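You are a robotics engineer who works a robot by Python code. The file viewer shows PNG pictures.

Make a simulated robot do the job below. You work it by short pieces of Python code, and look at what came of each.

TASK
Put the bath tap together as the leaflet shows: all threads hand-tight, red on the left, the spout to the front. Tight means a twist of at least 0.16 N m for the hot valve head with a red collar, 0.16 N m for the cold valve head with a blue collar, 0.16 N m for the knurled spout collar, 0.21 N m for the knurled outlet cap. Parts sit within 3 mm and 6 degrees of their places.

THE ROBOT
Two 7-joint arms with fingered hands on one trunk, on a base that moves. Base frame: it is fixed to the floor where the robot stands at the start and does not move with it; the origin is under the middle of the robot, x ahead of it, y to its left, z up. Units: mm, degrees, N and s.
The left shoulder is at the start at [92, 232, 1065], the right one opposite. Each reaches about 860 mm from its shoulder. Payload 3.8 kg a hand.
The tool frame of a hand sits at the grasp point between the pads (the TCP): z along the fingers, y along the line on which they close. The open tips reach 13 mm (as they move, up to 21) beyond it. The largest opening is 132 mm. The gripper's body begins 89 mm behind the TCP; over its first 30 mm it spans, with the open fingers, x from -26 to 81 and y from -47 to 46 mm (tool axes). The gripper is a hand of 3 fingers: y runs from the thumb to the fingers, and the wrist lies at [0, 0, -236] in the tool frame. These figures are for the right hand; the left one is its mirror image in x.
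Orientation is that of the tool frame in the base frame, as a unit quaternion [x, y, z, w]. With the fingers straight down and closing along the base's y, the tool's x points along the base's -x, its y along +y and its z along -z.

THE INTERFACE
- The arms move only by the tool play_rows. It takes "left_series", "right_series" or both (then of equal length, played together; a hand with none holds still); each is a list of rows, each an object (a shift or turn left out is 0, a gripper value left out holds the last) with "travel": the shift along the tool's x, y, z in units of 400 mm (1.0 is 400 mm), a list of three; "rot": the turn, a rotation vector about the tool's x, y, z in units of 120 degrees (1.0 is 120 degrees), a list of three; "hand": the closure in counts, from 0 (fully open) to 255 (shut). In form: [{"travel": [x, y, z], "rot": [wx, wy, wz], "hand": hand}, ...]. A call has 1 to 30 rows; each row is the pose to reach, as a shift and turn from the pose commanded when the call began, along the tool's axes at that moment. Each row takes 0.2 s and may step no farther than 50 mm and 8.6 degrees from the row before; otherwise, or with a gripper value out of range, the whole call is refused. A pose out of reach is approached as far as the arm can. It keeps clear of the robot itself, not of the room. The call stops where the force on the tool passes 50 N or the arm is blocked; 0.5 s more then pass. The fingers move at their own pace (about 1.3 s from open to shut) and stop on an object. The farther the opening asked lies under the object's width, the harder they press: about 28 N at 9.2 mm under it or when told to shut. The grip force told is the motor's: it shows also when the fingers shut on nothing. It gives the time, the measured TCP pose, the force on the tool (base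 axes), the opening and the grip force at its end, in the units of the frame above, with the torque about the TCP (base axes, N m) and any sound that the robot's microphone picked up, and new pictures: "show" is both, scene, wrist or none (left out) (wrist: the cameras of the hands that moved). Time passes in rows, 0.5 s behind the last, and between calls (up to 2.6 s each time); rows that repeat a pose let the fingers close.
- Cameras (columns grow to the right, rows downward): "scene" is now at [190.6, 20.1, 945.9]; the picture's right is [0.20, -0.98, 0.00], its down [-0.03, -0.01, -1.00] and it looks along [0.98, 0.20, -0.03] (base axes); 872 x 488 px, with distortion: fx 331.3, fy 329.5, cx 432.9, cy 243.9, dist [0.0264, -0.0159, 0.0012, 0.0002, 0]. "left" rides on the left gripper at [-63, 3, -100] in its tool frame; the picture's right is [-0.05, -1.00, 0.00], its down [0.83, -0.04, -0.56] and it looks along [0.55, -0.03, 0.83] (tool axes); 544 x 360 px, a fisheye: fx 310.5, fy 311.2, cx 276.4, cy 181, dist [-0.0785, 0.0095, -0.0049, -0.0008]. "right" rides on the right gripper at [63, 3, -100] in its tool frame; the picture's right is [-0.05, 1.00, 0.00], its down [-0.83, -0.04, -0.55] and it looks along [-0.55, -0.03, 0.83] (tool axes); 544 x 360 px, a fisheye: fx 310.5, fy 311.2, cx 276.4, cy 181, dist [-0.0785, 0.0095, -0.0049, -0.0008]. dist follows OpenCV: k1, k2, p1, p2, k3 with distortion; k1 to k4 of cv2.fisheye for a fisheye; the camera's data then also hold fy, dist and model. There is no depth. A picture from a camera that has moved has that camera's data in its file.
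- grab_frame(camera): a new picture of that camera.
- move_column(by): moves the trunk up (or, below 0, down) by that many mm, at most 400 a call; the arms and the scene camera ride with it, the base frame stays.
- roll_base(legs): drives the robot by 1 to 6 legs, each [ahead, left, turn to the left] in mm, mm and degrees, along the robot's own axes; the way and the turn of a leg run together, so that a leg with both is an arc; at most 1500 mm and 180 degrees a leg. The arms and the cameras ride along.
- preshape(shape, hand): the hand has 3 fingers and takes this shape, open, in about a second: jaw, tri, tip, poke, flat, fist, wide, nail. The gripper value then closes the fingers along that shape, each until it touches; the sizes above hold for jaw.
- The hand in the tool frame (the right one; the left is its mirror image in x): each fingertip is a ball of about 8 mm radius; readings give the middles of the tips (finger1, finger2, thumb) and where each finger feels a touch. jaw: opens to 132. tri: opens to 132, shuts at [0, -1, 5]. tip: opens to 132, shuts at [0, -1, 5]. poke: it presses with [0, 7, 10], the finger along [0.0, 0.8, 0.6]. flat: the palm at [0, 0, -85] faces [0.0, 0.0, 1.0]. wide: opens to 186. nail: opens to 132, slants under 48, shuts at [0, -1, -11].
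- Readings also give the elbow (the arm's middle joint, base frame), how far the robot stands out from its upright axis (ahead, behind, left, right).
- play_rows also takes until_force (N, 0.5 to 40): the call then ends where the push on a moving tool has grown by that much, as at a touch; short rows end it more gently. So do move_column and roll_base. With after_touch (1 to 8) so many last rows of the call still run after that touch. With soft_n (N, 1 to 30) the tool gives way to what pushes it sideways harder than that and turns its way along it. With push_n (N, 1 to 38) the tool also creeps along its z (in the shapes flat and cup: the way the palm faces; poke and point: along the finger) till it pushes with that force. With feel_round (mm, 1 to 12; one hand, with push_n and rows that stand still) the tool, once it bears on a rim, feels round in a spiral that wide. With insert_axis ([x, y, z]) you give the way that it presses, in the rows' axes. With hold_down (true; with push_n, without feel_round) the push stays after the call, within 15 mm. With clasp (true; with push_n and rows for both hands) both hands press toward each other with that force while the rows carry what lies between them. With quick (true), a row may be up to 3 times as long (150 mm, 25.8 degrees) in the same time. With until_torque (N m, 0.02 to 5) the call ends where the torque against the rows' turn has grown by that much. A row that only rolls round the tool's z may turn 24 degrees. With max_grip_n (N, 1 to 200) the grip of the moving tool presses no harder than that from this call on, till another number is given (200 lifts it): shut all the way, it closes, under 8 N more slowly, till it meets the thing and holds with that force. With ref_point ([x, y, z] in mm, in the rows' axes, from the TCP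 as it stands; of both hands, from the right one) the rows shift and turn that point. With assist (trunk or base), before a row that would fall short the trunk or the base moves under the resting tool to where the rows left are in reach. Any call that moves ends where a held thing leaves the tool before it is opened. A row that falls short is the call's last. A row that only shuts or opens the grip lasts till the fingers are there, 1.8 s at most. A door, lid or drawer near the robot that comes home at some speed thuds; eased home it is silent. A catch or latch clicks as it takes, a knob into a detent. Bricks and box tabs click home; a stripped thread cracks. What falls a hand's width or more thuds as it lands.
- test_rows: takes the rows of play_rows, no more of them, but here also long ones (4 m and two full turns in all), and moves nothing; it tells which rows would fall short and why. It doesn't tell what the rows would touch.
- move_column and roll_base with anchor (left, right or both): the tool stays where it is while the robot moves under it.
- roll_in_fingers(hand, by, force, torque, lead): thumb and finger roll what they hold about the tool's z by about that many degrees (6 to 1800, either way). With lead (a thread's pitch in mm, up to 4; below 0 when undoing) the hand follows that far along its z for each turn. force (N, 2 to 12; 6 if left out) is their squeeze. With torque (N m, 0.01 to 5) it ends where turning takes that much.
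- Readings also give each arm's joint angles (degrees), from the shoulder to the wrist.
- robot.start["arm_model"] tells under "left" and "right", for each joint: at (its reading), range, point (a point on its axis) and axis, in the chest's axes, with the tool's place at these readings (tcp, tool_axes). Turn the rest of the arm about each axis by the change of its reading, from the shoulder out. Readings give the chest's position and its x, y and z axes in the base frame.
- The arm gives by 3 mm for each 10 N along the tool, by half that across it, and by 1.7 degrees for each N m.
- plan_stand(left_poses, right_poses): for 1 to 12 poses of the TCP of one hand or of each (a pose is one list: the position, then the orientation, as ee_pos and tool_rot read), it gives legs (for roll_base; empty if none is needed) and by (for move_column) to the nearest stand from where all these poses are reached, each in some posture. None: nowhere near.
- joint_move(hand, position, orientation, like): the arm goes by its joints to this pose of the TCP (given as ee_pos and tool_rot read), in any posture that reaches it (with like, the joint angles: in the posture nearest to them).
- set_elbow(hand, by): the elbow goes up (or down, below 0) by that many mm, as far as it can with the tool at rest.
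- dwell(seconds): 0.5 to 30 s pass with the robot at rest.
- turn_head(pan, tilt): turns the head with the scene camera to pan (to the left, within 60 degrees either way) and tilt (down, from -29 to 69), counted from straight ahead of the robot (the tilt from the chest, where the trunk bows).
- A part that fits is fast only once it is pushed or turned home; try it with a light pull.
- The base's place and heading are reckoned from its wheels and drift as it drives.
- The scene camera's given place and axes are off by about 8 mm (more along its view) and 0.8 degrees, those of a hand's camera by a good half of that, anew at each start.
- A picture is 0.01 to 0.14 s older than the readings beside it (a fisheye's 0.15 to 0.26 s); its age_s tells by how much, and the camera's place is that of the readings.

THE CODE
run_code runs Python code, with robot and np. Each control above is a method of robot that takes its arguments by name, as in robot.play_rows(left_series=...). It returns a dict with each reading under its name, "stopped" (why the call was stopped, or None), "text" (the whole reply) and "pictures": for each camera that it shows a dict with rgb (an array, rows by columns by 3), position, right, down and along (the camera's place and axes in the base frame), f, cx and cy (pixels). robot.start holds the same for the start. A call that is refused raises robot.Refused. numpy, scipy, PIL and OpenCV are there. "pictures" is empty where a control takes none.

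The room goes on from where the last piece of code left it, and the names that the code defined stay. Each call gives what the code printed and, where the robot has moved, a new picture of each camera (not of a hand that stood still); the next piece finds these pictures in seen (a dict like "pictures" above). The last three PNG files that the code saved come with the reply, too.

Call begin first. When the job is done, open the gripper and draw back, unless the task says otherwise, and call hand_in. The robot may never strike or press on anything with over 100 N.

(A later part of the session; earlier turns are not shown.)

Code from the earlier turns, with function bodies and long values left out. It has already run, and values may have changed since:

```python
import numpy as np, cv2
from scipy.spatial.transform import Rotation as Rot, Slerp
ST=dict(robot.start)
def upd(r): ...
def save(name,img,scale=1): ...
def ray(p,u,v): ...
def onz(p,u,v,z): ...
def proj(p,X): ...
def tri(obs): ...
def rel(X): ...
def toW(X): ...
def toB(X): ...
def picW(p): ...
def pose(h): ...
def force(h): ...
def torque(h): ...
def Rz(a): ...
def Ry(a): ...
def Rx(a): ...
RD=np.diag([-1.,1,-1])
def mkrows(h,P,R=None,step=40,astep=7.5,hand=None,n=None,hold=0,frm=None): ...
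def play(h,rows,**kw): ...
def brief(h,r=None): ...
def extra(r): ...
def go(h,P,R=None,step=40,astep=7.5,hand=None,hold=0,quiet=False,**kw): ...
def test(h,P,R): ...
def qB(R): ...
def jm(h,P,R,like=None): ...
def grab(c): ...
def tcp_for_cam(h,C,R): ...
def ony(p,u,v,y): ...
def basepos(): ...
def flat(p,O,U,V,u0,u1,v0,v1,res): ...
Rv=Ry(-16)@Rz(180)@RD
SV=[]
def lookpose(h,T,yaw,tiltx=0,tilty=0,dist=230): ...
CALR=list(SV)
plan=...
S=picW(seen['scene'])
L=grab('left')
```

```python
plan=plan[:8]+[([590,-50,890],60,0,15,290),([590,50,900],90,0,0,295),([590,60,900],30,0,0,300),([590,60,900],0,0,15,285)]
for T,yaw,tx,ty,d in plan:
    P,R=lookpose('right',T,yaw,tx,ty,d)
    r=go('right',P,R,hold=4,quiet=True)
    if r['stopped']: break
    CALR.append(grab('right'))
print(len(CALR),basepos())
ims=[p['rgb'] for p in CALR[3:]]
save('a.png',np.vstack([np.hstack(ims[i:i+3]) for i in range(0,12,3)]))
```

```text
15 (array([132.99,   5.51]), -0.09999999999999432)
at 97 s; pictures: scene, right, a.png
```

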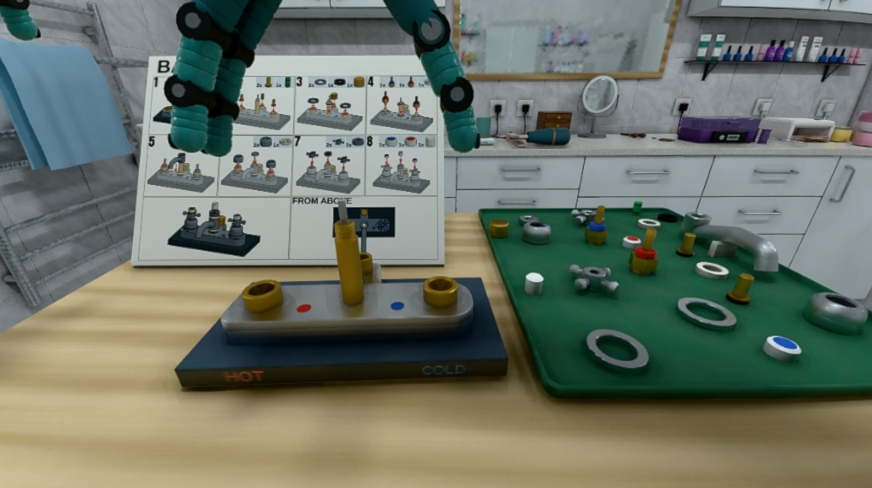

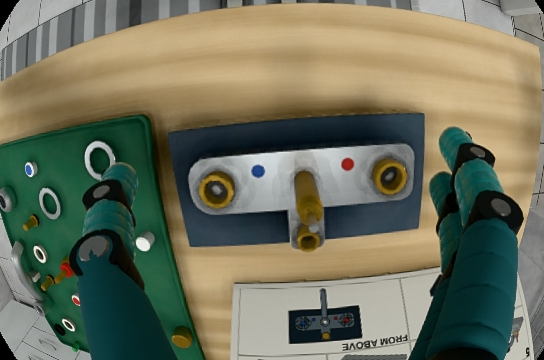

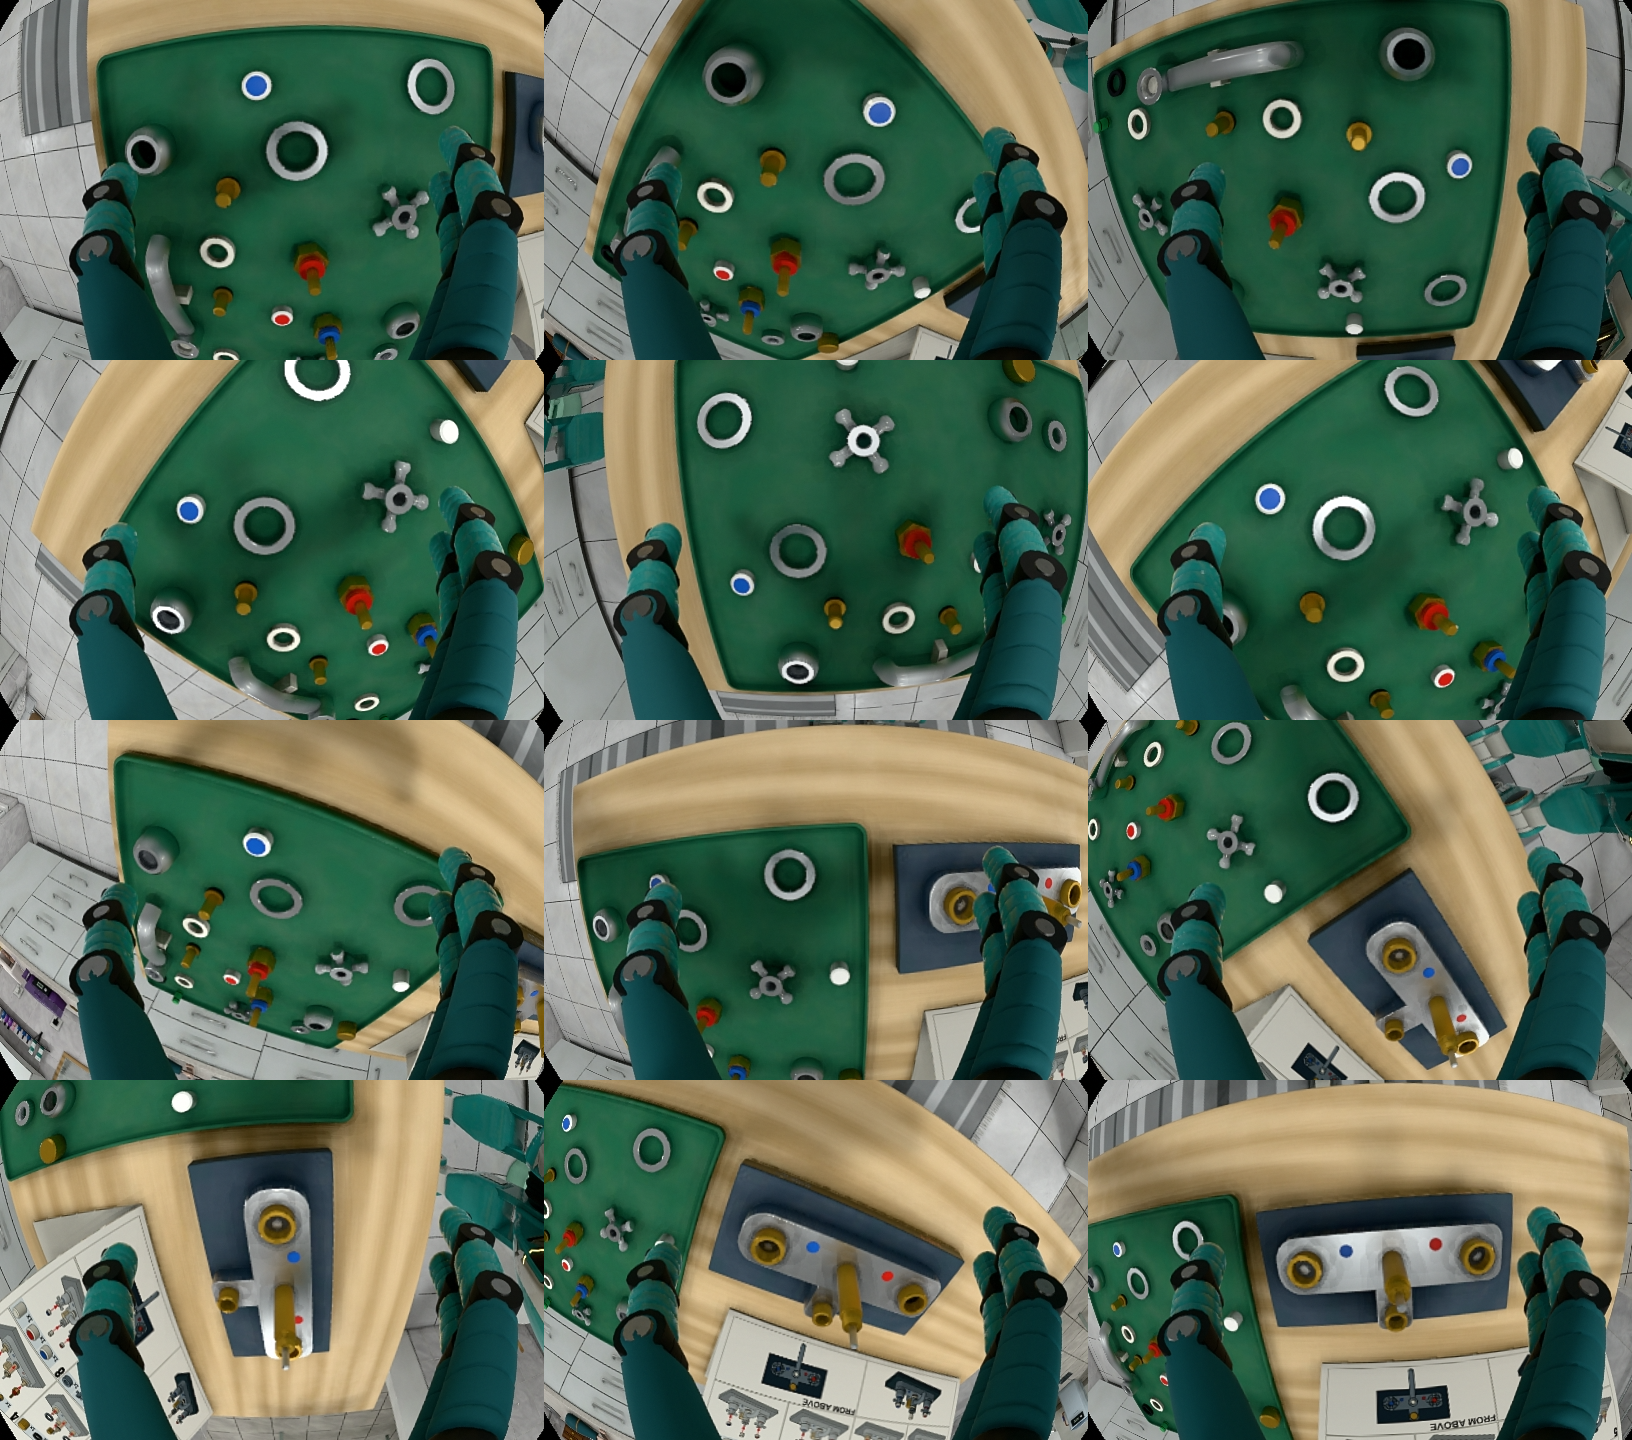

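```python
r=go('right',[520,-380,1100],RD,quiet=True)
CALL=[]
plan=[([590,80,900],90,0,0,295),([590,80,900],135,0,-10,290),([590,80,900],180,0,-10,290),([590,60,900],45,0,-10,290),([590,40,900],100,15,-20,275),([590,-40,900],90,-10,-10,290),([620,-150,880],110,0,0,280),([620,-150,880],160,0,-10,280)]
for T,yaw,tx,ty,d in plan:
    P,R=lookpose('left',T,yaw,tx,ty,d)
    t=robot.test_rows(left_series=mkrows('left',P,R,n=10))['text'].split('\n')[0]
    print(P,t[:80])
    if not t.startswith('every'): continue
    r=go('left',P,R,hold=4,quiet=True)
    if r['stopped']: break
    CALL.append(grab('left'))
ims=[p['rgb'] for p in CALL]
while len(ims)%3: ims.append(ims[0]*0)
save('a.png',np.vstack([np.hstack(ims[i:i+3]) for i in range(0,len(ims),3)]))
```

```text
[ 584.15  179.25 1044.85] every row is in reach
[ 536.05  125.89 1055.32] every row is in reach
[ 519.4    74.3  1055.32] every row is in reach
[ 635.89  113.95 1055.32] every row is in reach
[ 610.73   84.37 1047.87] every row is in reach
[ 559.95   31.14 1052.24] every row is in reach
[ 583.8   -66.33 1012.4 ] every row is in reach
[ 555.54 -132.29 1026.19] every row is in reach
at 119 s; pictures: scene, right, left, a.png
```

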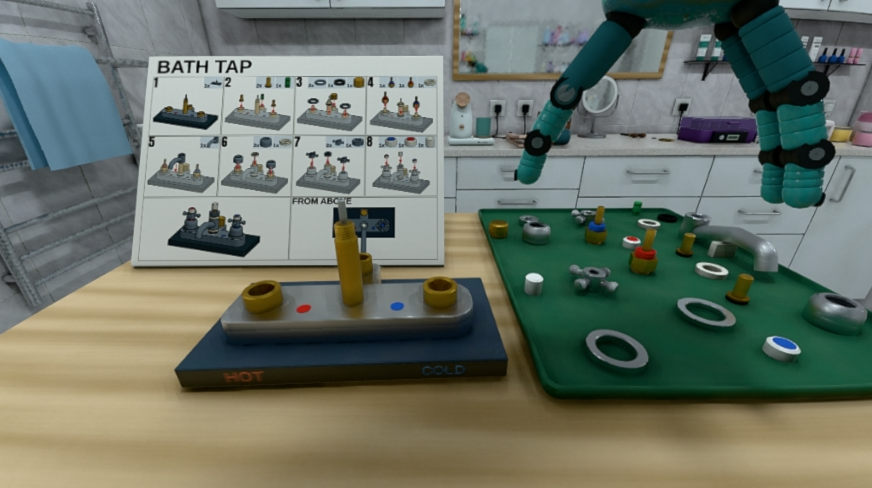

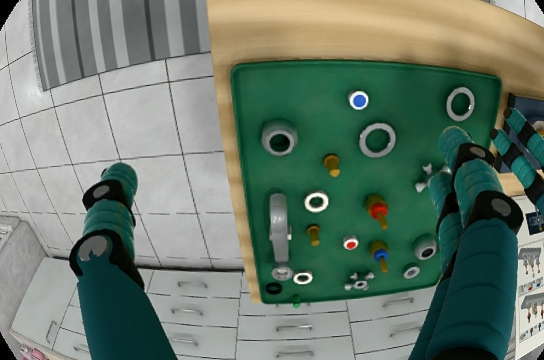

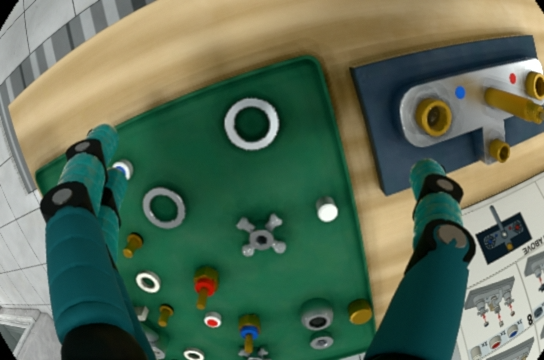

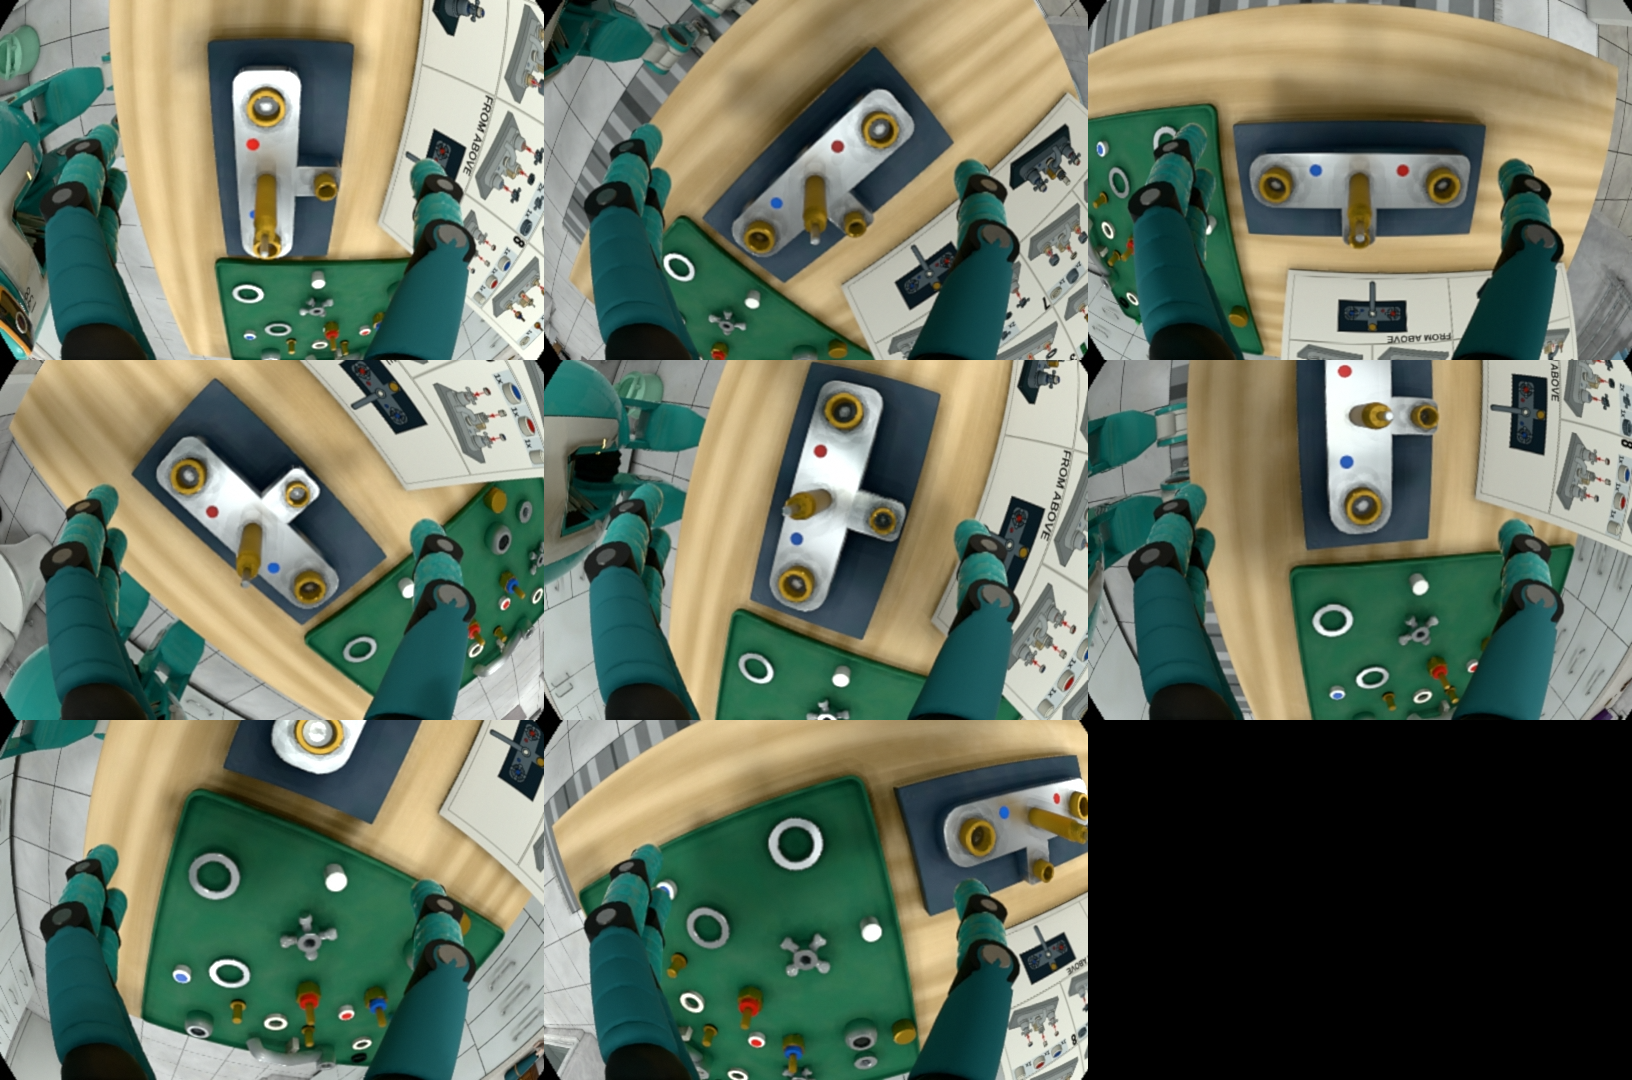

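```python
r=go('left',[555,-100,1080],None,quiet=True)
r=go('left',[560,300,1100],Rz(90)@RD,quiet=True)
from scipy.optimize import least_squares
from scipy import ndimage as ndi
CALS=[]
for pan,tilt in [(0,25),(-20,35),(15,40),(-30,20),(0,35)]:
    r=upd(robot.turn_head(pan=pan,tilt=tilt)); robot.dwell(seconds=0.5); CALS.append(grab('scene'))
def blob(p,X,col,rad=14,dia=11):
    u,v=proj(p,X)[0]; im=p['rgb'].astype(float);H,W=im.shape[:2]
    if not(6<u<W-6 and 6<v<H-6): return None
    sc=(im[...,0]-np.maximum(im[...,1],im[...,2])) if col=='r' else (im[...,2]-np.maximum(im[...,0],im[...,1]))
    if col=='r': sc=sc-np.maximum(im[...,1]-im[...,2],0)*2
    m=sc>35;lab,n=ndi.label(m)
    best=None
    o=np.array(X)-p['position'];d=np.linalg.norm(o);ea=np.pi*(dia/2*p['f']/d)**2*abs(o[2])/d
    for i,sl in enumerate(ndi.find_objects(lab)):
        mm=lab==i+1
        if mm.sum()<6: continue
        cy,cx=ndi.center_of_mass(mm)
        dd=np.hypot(cx-u,cy-v)
        if dd<rad and (best is None or dd<best[0]):
            pk=np.percentile(sc[mm],80);w=np.clip(sc/pk,0,1)*ndi.binary_dilation(mm,iterations=1);w[w<0.15]=0
            cy,cx=ndi.center_of_mass(w);best=(dd,cx,cy,w.sum()/ea)
    return best
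FE={'rdot':([566.2,111.4,907],'r',10),'bdot':([567.5,34.1,907],'b',10),'bbtn':([559,-291,872],'b',13),'rbtn':([765,-280,872],'r',13)}
print(tri([(CALR[1],543-341,359-192),(CALR[2],543-215,359-192.5),(CALR[3],282,319)]))
FE['rbtn']=(tri([(CALR[1],543-341,359-192),(CALR[2],543-215,359-192.5),(CALR[3],282,319)])[0],'r',13)
OBS=[]
for cam,L_ in (('right',CALR),('left',CALL),('scene',CALS)):
    for i,p in enumerate(L_):
        s=''
        for k,(X,c,dia) in FE.items():
            b=blob(p,X,c,dia=dia)
            if b: 
                s+=' %s %.1f a%.2f;'%(k,b[0],b[3]); OBS.append((cam,i,p,k,b[1],b[2],b[3]))
        print(cam,i,s)
```

```text
(array([ 794.2 , -281.09,  874.94]), [1.6, 0.7, 1.0])
right 0  bdot 12.1 a1.04; bbtn 9.8 a1.31; rbtn 1.2 a1.19;
right 1  rbtn 1.5 a1.28;
right 2  rbtn 0.4 a1.32;
right 3  bbtn 12.1 a1.42; rbtn 1.2 a1.23;
right 4  bbtn 10.1 a1.38; rbtn 1.4 a1.18;
right 5  bbtn 3.0 a1.41;
right 6  rbtn 4.1 a1.17;
right 7  bbtn 12.5 a1.33;
right 8  rbtn 3.4 a1.24;
right 9  bdot 7.1 a1.01; bbtn 11.7 a1.30; rbtn 0.2 a1.16;
right 10  rdot 12.8 a1.13; bbtn 5.4 a0.52;
right 11  rdot 9.7 a1.14; bdot 11.5 a1.21; rbtn 2.8 a1.11;
right 12  rdot 8.7 a0.83; bdot 11.2 a1.24;
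right 13  rdot 13.9 a1.27; bbtn 7.5 a1.03; rbtn 0.6 a0.98;
right 14  bbtn 7.7 a1.10; rbtn 1.0 a0.99;
left 0  rdot 4.7 a1.25; bdot 3.1 a0.52; bbtn 5.1 a1.19; rbtn 8.7 a0.95;
left 1  rdot 3.7 a1.05; bdot 5.1 a1.29;
left 2  rdot 9.7 a1.12; bdot 11.8 a1.18; bbtn 8.5 a1.07;
left 3  rdot 10.9 a1.12; bdot 8.5 a1.37; rbtn 7.6 a0.93;
left 4  rdot 2.6 a1.04; bdot 3.6 a1.20;
left 5  rdot 3.1 a1.06; bdot 4.4 a1.18; bbtn 5.5 a1.10; rbtn 9.4 a0.80;
left 6  bbtn 7.2 a1.11; rbtn 10.5 a1.03;
left 7  rdot 8.1 a1.06; bdot 11.6 a1.16; bbtn 8.0 a0.31; rbtn 9.4 a1.04;
scene 0  rdot 1.4 a1.57; bdot 2.8 a1.33; bbtn 8.4 a3.97; rbtn 5.6 a1.93;
scene 1  rdot 4.6 a3.25; bdot 2.7 a1.96; bbtn 3.2 a1.67; rbtn 6.4 a1.39;
scene 2  rdot 2.1 a1.29; bdot 2.5 a1.42; rbtn 6.3 a4.00;
scene 3  bdot 7.9 a3.59; bbtn 4.7 a1.43; rbtn 6.0 a1.02;
scene 4  rdot 1.4 a1.52; bdot 0.5 a1.27; bbtn 6.0 a3.71; rbtn 5.9 a2.04;
at 132 s; pictures: scene, left
```

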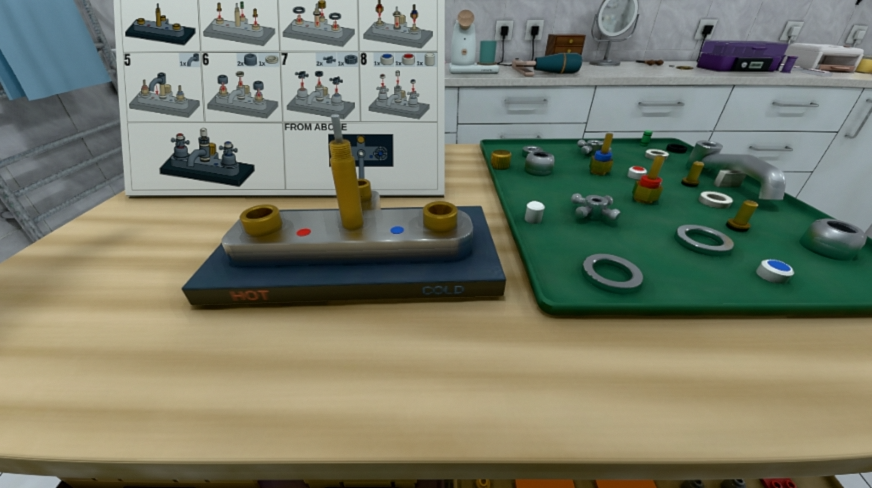

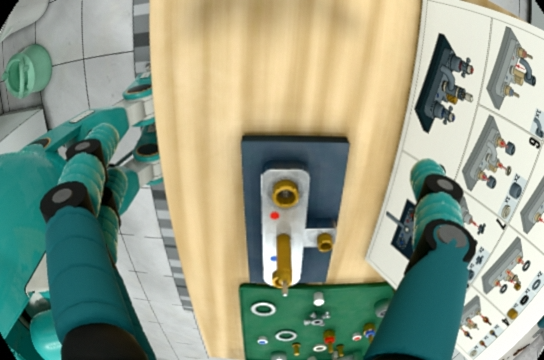

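```python
def corr(p,d):
    M=np.stack([p['right'],p['down'],p['along']],1)
    q=dict(p);q['position']=p['position']+M@d[:3]
    M2=M@Rot.from_rotvec(np.radians(d[3:6])).as_matrix()
    q['right'],q['down'],q['along']=M2.T
    return q
DC={'right':np.zeros(6),'left':np.zeros(6),'scene':np.zeros(6)}
keys=list(FE);cams=['right','left','scene']
def collect(rad):
    O=[]
    for cam,L_ in (('right',CALR),('left',CALL),('scene',CALS)):
        for i,p in enumerate(L_):
            for k,(X,c,dia) in FE.items():
                b=blob(corr(p,DC[cam]),X,c,dia=dia,rad=rad)
                if b and b[3]>0.88: O.append((cam,i,p,k,b[1],b[2],b[3]))
    return O
def fit(O):
    def res(x):
        r=[]
        for cam,i,p,k,u,v,a in O:
            j=cams.index(cam);kk=keys.index(k)
            r+=list(proj(corr(p,x[6*j:6*j+6]),x[18+3*kk:21+3*kk])[0]-[u,v])
        pri=np.array([4,4,4,.5,.5,.5]*2+[8,8,8,.8,.8,.8])
        return np.r_[r,x[:18]/pri*0.7]
    x0=np.r_[np.concatenate([DC[c] for c in cams]),np.concatenate([FE[k][0] for k in keys])]
    s=least_squares(res,x0,loss='soft_l1')
    return s
for rad in (15,8):
    OBS=collect(rad);s=fit(OBS);x=s.x
    for j,c in enumerate(cams): DC[c]=x[6*j:6*j+6]
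    for kk,k in enumerate(keys): FE[k]=(x[18+3*kk:21+3*kk],)+FE[k][1:]
print(DC);print({k:v[0] for k,v in FE.items()})
e=s.fun[:2*len(OBS)].reshape(-1,2)
last=None
for o,ee in zip(OBS,e):
    if (o[0],o[1])!=last: print('\n',o[0],o[1],end=': ');last=(o[0],o[1])
    print(o[3],ee,end=' ')
print('\nrms',np.sqrt((e**2).mean()))
```

```text
{'right': array([-3.67, -2.26,  0.67,  0.14, -0.11,  0.01]), 'left': array([ 4.13,  2.12, -5.69,  0.8 ,  0.56, -0.01]), 'scene': array([-2.96, -3.32, -6.48,  0.2 , -0.12,  0.2 ])}
{'rdot': array([572.8 , 119.16, 907.63]), 'bdot': array([576.46,  39.51, 907.39]), 'bbtn': array([ 565.41, -294.44,  877.03]), 'rbtn': array([ 790.68, -285.45,  875.3 ])}

 right 0: bdot [0.74 0.02] bbtn [0.73 0.12] rbtn [0.87 0.63] 
 right 1: rbtn [-1.2   1.63] 
 right 2: rbtn [ 0.27 -0.08] 
 right 3: bbtn [ 0.11 -0.28] rbtn [ 0.17 -0.21] 
 right 4: bbtn [1.22 0.09] rbtn [0.4  0.25] 
 right 5: bbtn [-0.15 -1.05] 
 right 6: bbtn [0.3  0.02] rbtn [0.41 0.17] 
 right 7: bbtn [1.01 0.81] 
 right 8: bbtn [-0.18  0.07] rbtn [-0.23  0.51] 
 right 9: bdot [0.78 0.12] bbtn [-0.03  0.39] rbtn [0.4  0.19] 
 right 10: rdot [-1.22  0.01] 
 right 11: rdot [-0.51 -0.09] bdot [-1.27 -0.09] rbtn [-0.09 -0.04] 
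 right 12: bdot [ 0.57 -0.55] 
 right 13: rdot [-0.56 -0.15] bdot [-1.06 -0.11] bbtn [-0.08 -0.06] rbtn [ 0.12 -0.46] 
 right 14: rdot [-1.63 -0.8 ] bdot [-1.19 -0.3 ] bbtn [-0.08 -0.01] rbtn [ 0.1  -0.44] 
 left 0: rdot [0.96 0.25] bbtn [ 0.36 -0.01] rbtn [ 0.35 -0.18] 
 left 1: rdot [0.31 0.98] bdot [0.58 1.04] 
 left 2: rdot [0.2  0.09] bdot [0.44 0.27] bbtn [ 0.36 -0.07] 
 left 3: rdot [-0.35  0.32] bdot [-0.17  0.26] rbtn [-0.34  0.26] 
 left 4: rdot [ 0.08 -0.96] bdot [ 0.24 -0.84] 
 left 5: rdot [-0.78 -0.48] bdot [-0.66 -1.1 ] bbtn [-0.65 -0.81] 
 left 6: bbtn [-0.6   0.44] rbtn [-0.07  0.12] 
 left 7: rdot [-0.23  0.03] bdot [-0.06  0.15] rbtn [ 0.05 -0.38] 
 scene 0: rdot [-0.04 -0.15] bdot [-0.07 -0.15] bbtn [-0.3   0.05] rbtn [0.06 0.2 ] 
 scene 1: rdot [-0.17  0.34] bdot [0.1  0.11] bbtn [ 0.41 -0.13] rbtn [ 0.39 -0.04] 
 scene 2: rdot [-0.36 -0.47] bdot [-0.24 -0.39] rbtn [-0.28  0.47] 
 scene 3: bdot [0.26 0.35] bbtn [ 0.41 -0.06] rbtn [0.76 0.09] 
 scene 4: rdot [-0.25 -0.19] bdot [-0.11 -0.15] bbtn [-0.06 -0.  ] rbtn [0.32 0.17] 
rms 0.5140232769346299
at 132 s; pictures: none, as the robot has not moved
```

```python
def grab(c):
    r=robot.grab_frame(camera=c); return corr(picW(r['pictures'][c]),DC[c])
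CR=[corr(p,DC['right']) for p in CALR];CL=[corr(p,DC['left']) for p in CALL];CS=[corr(p,DC['scene']) for p in CALS]
def top(p,c,z,half=25,res=0.125,grid=5,circles=(),gain=1.0):
    # plan view: picture up = +x, picture right = -y
    n=int(2*half/res);t=(np.arange(n)+0.5)*res-half
    yy,xx=np.meshgrid(c[1]-t,c[0]-t)
    X=np.stack([xx.ravel(),yy.ravel(),np.full(n*n,z)],1)
    px=proj(p,X).astype(np.float32).reshape(n,n,2)
    im=cv2.remap(p['rgb'],px[...,0],px[...,1],cv2.INTER_CUBIC)
    if gain!=1: im=(255*(im/255.)**(1/gain)).astype(np.uint8)
    im=np.ascontiguousarray(im)
    if grid:
        for g in np.arange(-(half//grid)*grid,half+.1,grid):
            k=int(round((g+half)/res));l=12 if g==0 else 6
            for a,b in (((k,0),(k,l)),((k,n-1),(k,n-1-l)),((0,k),(l,k)),((n-1,k),(n-1-l,k))): cv2.line(im,a,b,(255,0,255),1)
        cv2.drawMarker(im,(n//2,n//2),(255,0,255),cv2.MARKER_CROSS,10,1)
    for rr in circles:
        for a in np.radians(np.arange(0,360,10)):
            cv2.circle(im,(int(n/2+rr/res*np.cos(a)),int(n/2+rr/res*np.sin(a))),1,(255,0,255),-1)
    return im
def side(p,c,z0,z1,half=25,res=0.125,boxes=(),gain=1.0):
    # vertical plane through c, facing the camera
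    d=np.array([c[0],c[1]])-p['position'][:2];d/=np.linalg.norm(d);U=np.array([d[1],-d[0],0])
    im=np.ascontiguousarray(flat(p,np.array([c[0],c[1],0.]),U,np.array([0,0,1.]),-half,half,z0,z1,res))
    if gain!=1: im=(255*(im/255.)**(1/gain)).astype(np.uint8)
    H,W=im.shape[:2]
    for z in np.arange(np.ceil(z0/5)*5,z1,5):
        k=int(round((z1-z)/res));cv2.line(im,(0,k),(10 if z%10==0 else 5,k),(255,0,255),1)
        if z%10==0: cv2.putText(im,'%d'%z,(12,k+4),cv2.FONT_HERSHEY_SIMPLEX,0.4,(255,0,255),1)
    for g in np.arange(-(half//5)*5,half+.1,5):
        k=int(round((g+half)/res));cv2.line(im,(k,H-1),(k,H-(14 if g==0 else 7)),(255,0,255),1)
    for yv in range(0,H,8): im[yv,W//2]=(255,0,255)
    return im
def grid(ims,nc):
    h=max(i.shape[0] for i in ims);w=max(i.shape[1] for i in ims)
    ims=[np.pad(i,((0,h-i.shape[0]+2),(0,w-i.shape[1]+2),(0,0))) for i in ims]
    while len(ims)%nc: ims.append(ims[0]*0)
    return np.vstack([np.hstack(ims[i:i+nc]) for i in range(0,len(ims),nc)])
BX=np.array([0.999,0.046]);BY=np.array([-0.046,0.999])
mid=(FE['rdot'][0]+FE['bdot'][0])[:2]/2
C0=mid+12*BX
print(C0)
ims=[]
for c,z in ((C0+77*BY,919),(C0-77*BY,919),(C0+54*BX,919)):
    for p in (CR[14],CR[13],CL[4],CS[0]): ims.append(top(p,c,z,circles=(11,16)))
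save('a.png',grid(ims,4))
```

```text
[586.62  79.89]
at 132 s; pictures: a.png
```

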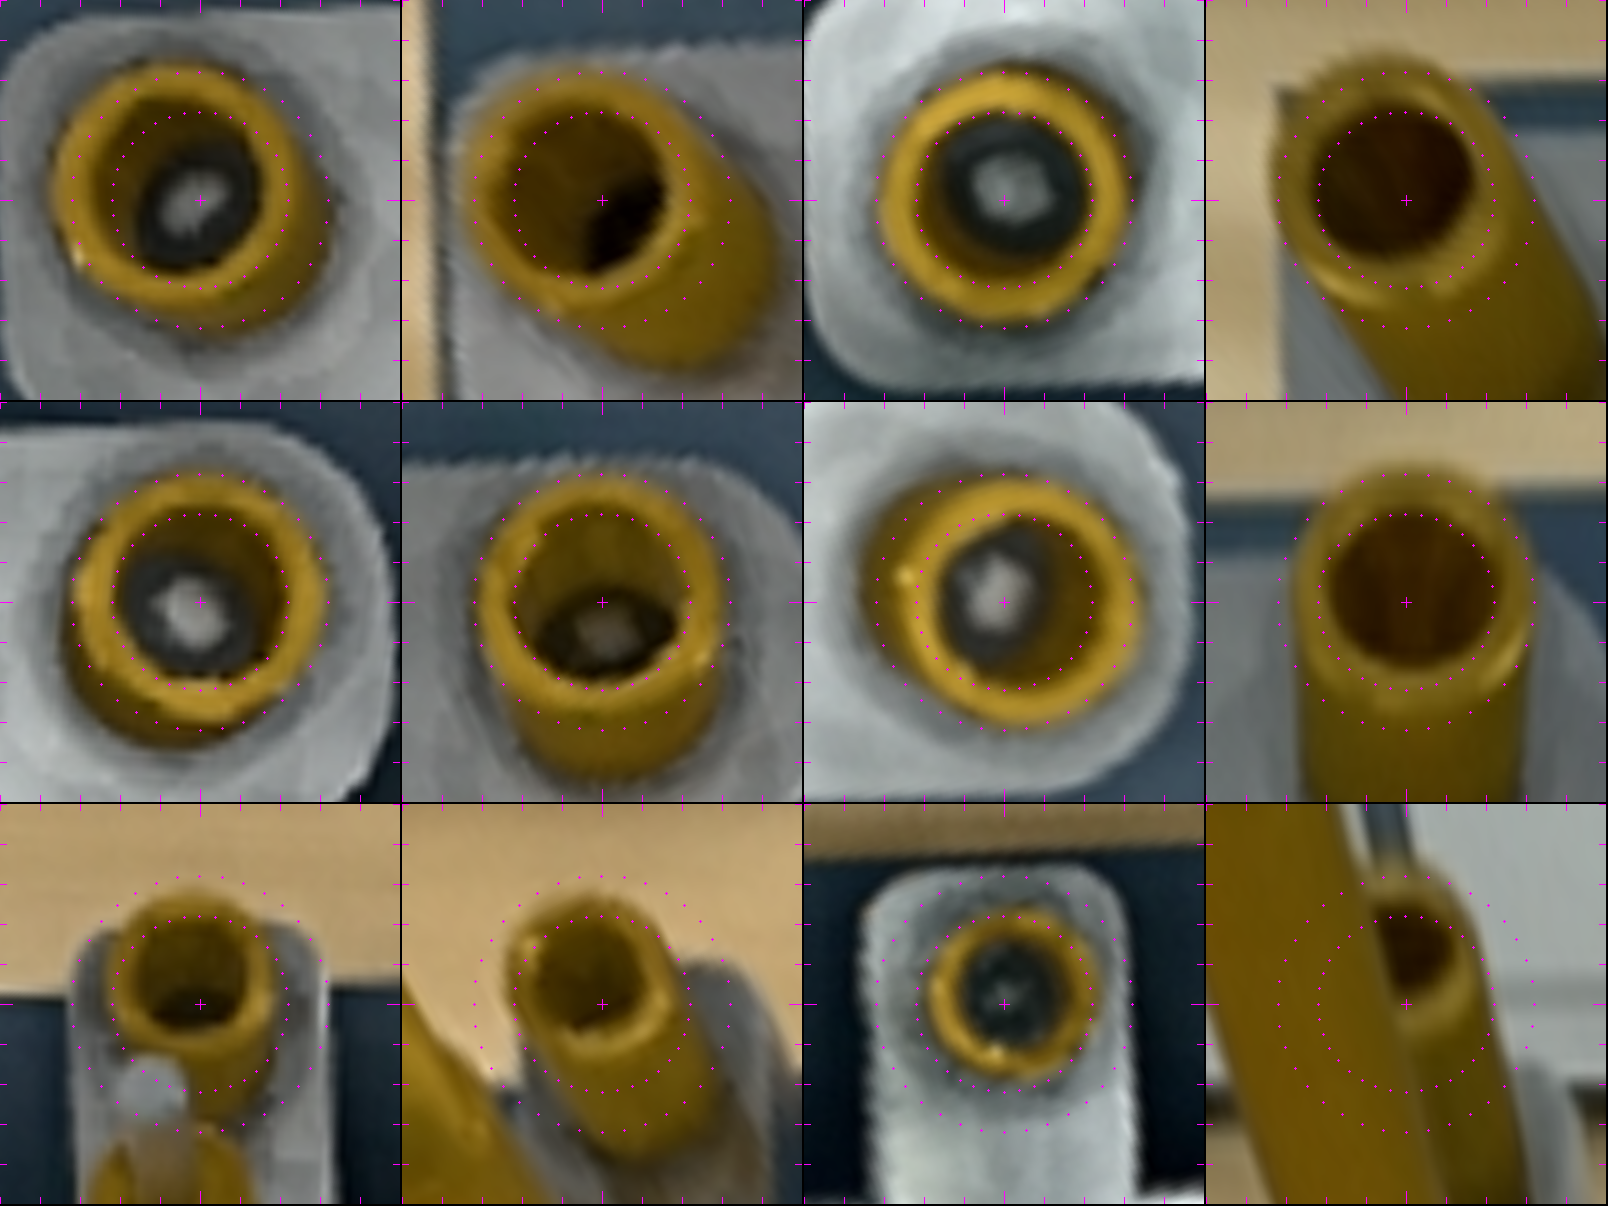

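```python
def f2(u,v): return 543.25-u/2,359.25-v/2   # pixel in a flipped, doubled picture
T0={ # top centres in views 0,1,2 (flipped, doubled)
'green':[(682,116),(762,189),(573,179)],
'oring':[(737,155),None,(640,226)],
'white_far':[(685,178),(767,271),(562,264)],
'white_near':[(714,371),(811,526),(553,543)],
'handle_far':[(547,151),(610,238),(389,239)],
'handle_near':[(405,427),(468,626),(197,598)],
'collar':[(403,170),(436,259),(240,268)],
'cap':[(308,217),(322,326),None],
'shroud_far':[(380,222),(413,339),None],
'shroud_near':[(842,516),(933,683),None],
'head_b':[(519,184),(595,306),(319,309)],
'head_r':[(566,308),(667,495),(338,493)],
'jump_far':[(707,268),(811,407),(551,413)],
'jump_near':[(716,453),(821,642),(520,674)],
'knob':[(275,445),(311,637),(99,594)],
'spout':[(760,198),None,(643,300)],
'rbtn':[(600,255),(683,383),(430,386)],
}
PT={}
for k,v in T0.items():
    X,e=tri([(CR[i],*f2(*q)) for i,q in enumerate(v) if q]);PT[k]=X;print(k,X,e)
for k,(a,b) in {'ring_l':((352,650),(431,86)),'ring_r':((597,540),(297,151)),'bbtn':((669,638),(256,85))}.items():
    X,e=tri([(CR[0],*f2(*a)),(CR[3],*b)]);PT[k]=X;print(k,X,e)
```

```text
green [ 934.38 -370.72  880.96] [0.3, 1.1, 0.7]
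oring [ 903.   -410.75  868.32] [0.5, 0.5]
white_far [ 872.72 -359.23  866.93] [1.4, 1.7, 1.4]
white_near [ 709.13 -341.84  866.86] [1.0, 0.9, 0.9]
handle_far [ 885.84 -258.83  882.09] [1.9, 1.7, 1.7]
handle_near [ 674.64 -176.65  883.92] [1.1, 1.3, 0.9]
collar [ 882.34 -156.99  873.7 ] [0.9, 1.6, 1.1]
cap [ 825.68 -100.03  887.7 ] [1.0, 1.0]
shroud_far [ 816.11 -150.2   885.84] [1.3, 1.3]
shroud_near [ 609.24 -387.71  887.28] [0.5, 0.5]
head_b [ 807.96 -237.82  917.89] [1.1, 1.1, 1.0]
head_r [ 716.58 -256.96  917.49] [1.1, 1.4, 0.8]
jump_far [ 762.24 -343.76  892.58] [0.7, 0.7, 0.6]
jump_near [ 647.82 -323.96  892.86] [0.9, 0.9, 0.2]
knob [ 668.12 -106.01  878.25] [0.4, 1.3, 1.1]
spout [ 818.94 -394.12  898.71] [1.0, 1.0]
rbtn [ 791.79 -285.87  872.36] [1.2, 1.0, 0.5]
ring_l [ 565.03 -153.67  876.41] [0.2, 0.2]
ring_r [ 616.7  -266.46  875.75] [0.7, 0.7]
bbtn [ 565.24 -294.06  880.43] [0.0, 0.0]
at 132 s; pictures: none, as the robot has not moved
```

```python
PT['ring_l']=onz(CR[3],431,86,867);PT['ring_r']=onz(CR[3],297,151,867);PT['bbtn']=FE['bbtn'][0].copy()
print(PT['ring_l'],PT['ring_r'],onz(CS[0],617,346,867),onz(CS[0],706,311,867))
def lab(im,t):
    im=np.ascontiguousarray(im);cv2.putText(im,t,(45,14),cv2.FONT_HERSHEY_SIMPLEX,0.5,(255,255,0),1);return im
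ims=[lab(side(CS[3],PT[k],850,925,half=32,res=0.2,gain=1.4),k) for k in PT]
save('a.png',grid(ims,5))
def bestview(X,views):
    b=None
    for p in views:
        u,v=proj(p,X)[0]
        if not(140<u<420 and 25<v<335): continue
        o=X-p['position'];d=np.linalg.norm(o);sc=(abs(o[2])/d)**2/d
        if b is None or sc>b[0]: b=(sc,p)
    return b[1]
ims=[lab(top(bestview(PT[k],CR+CL),PT[k],PT[k][2],half=32,res=0.2,gain=1.4),k) for k in PT]
save('b.png',grid(ims,5))
```

```text
[ 565.33 -148.58  867.  ] [ 619.46 -265.91  867.  ] [ 572.61 -157.14  867.  ] [ 625.63 -274.81  867.  ]
at 132 s; pictures: a.png, b.png
```

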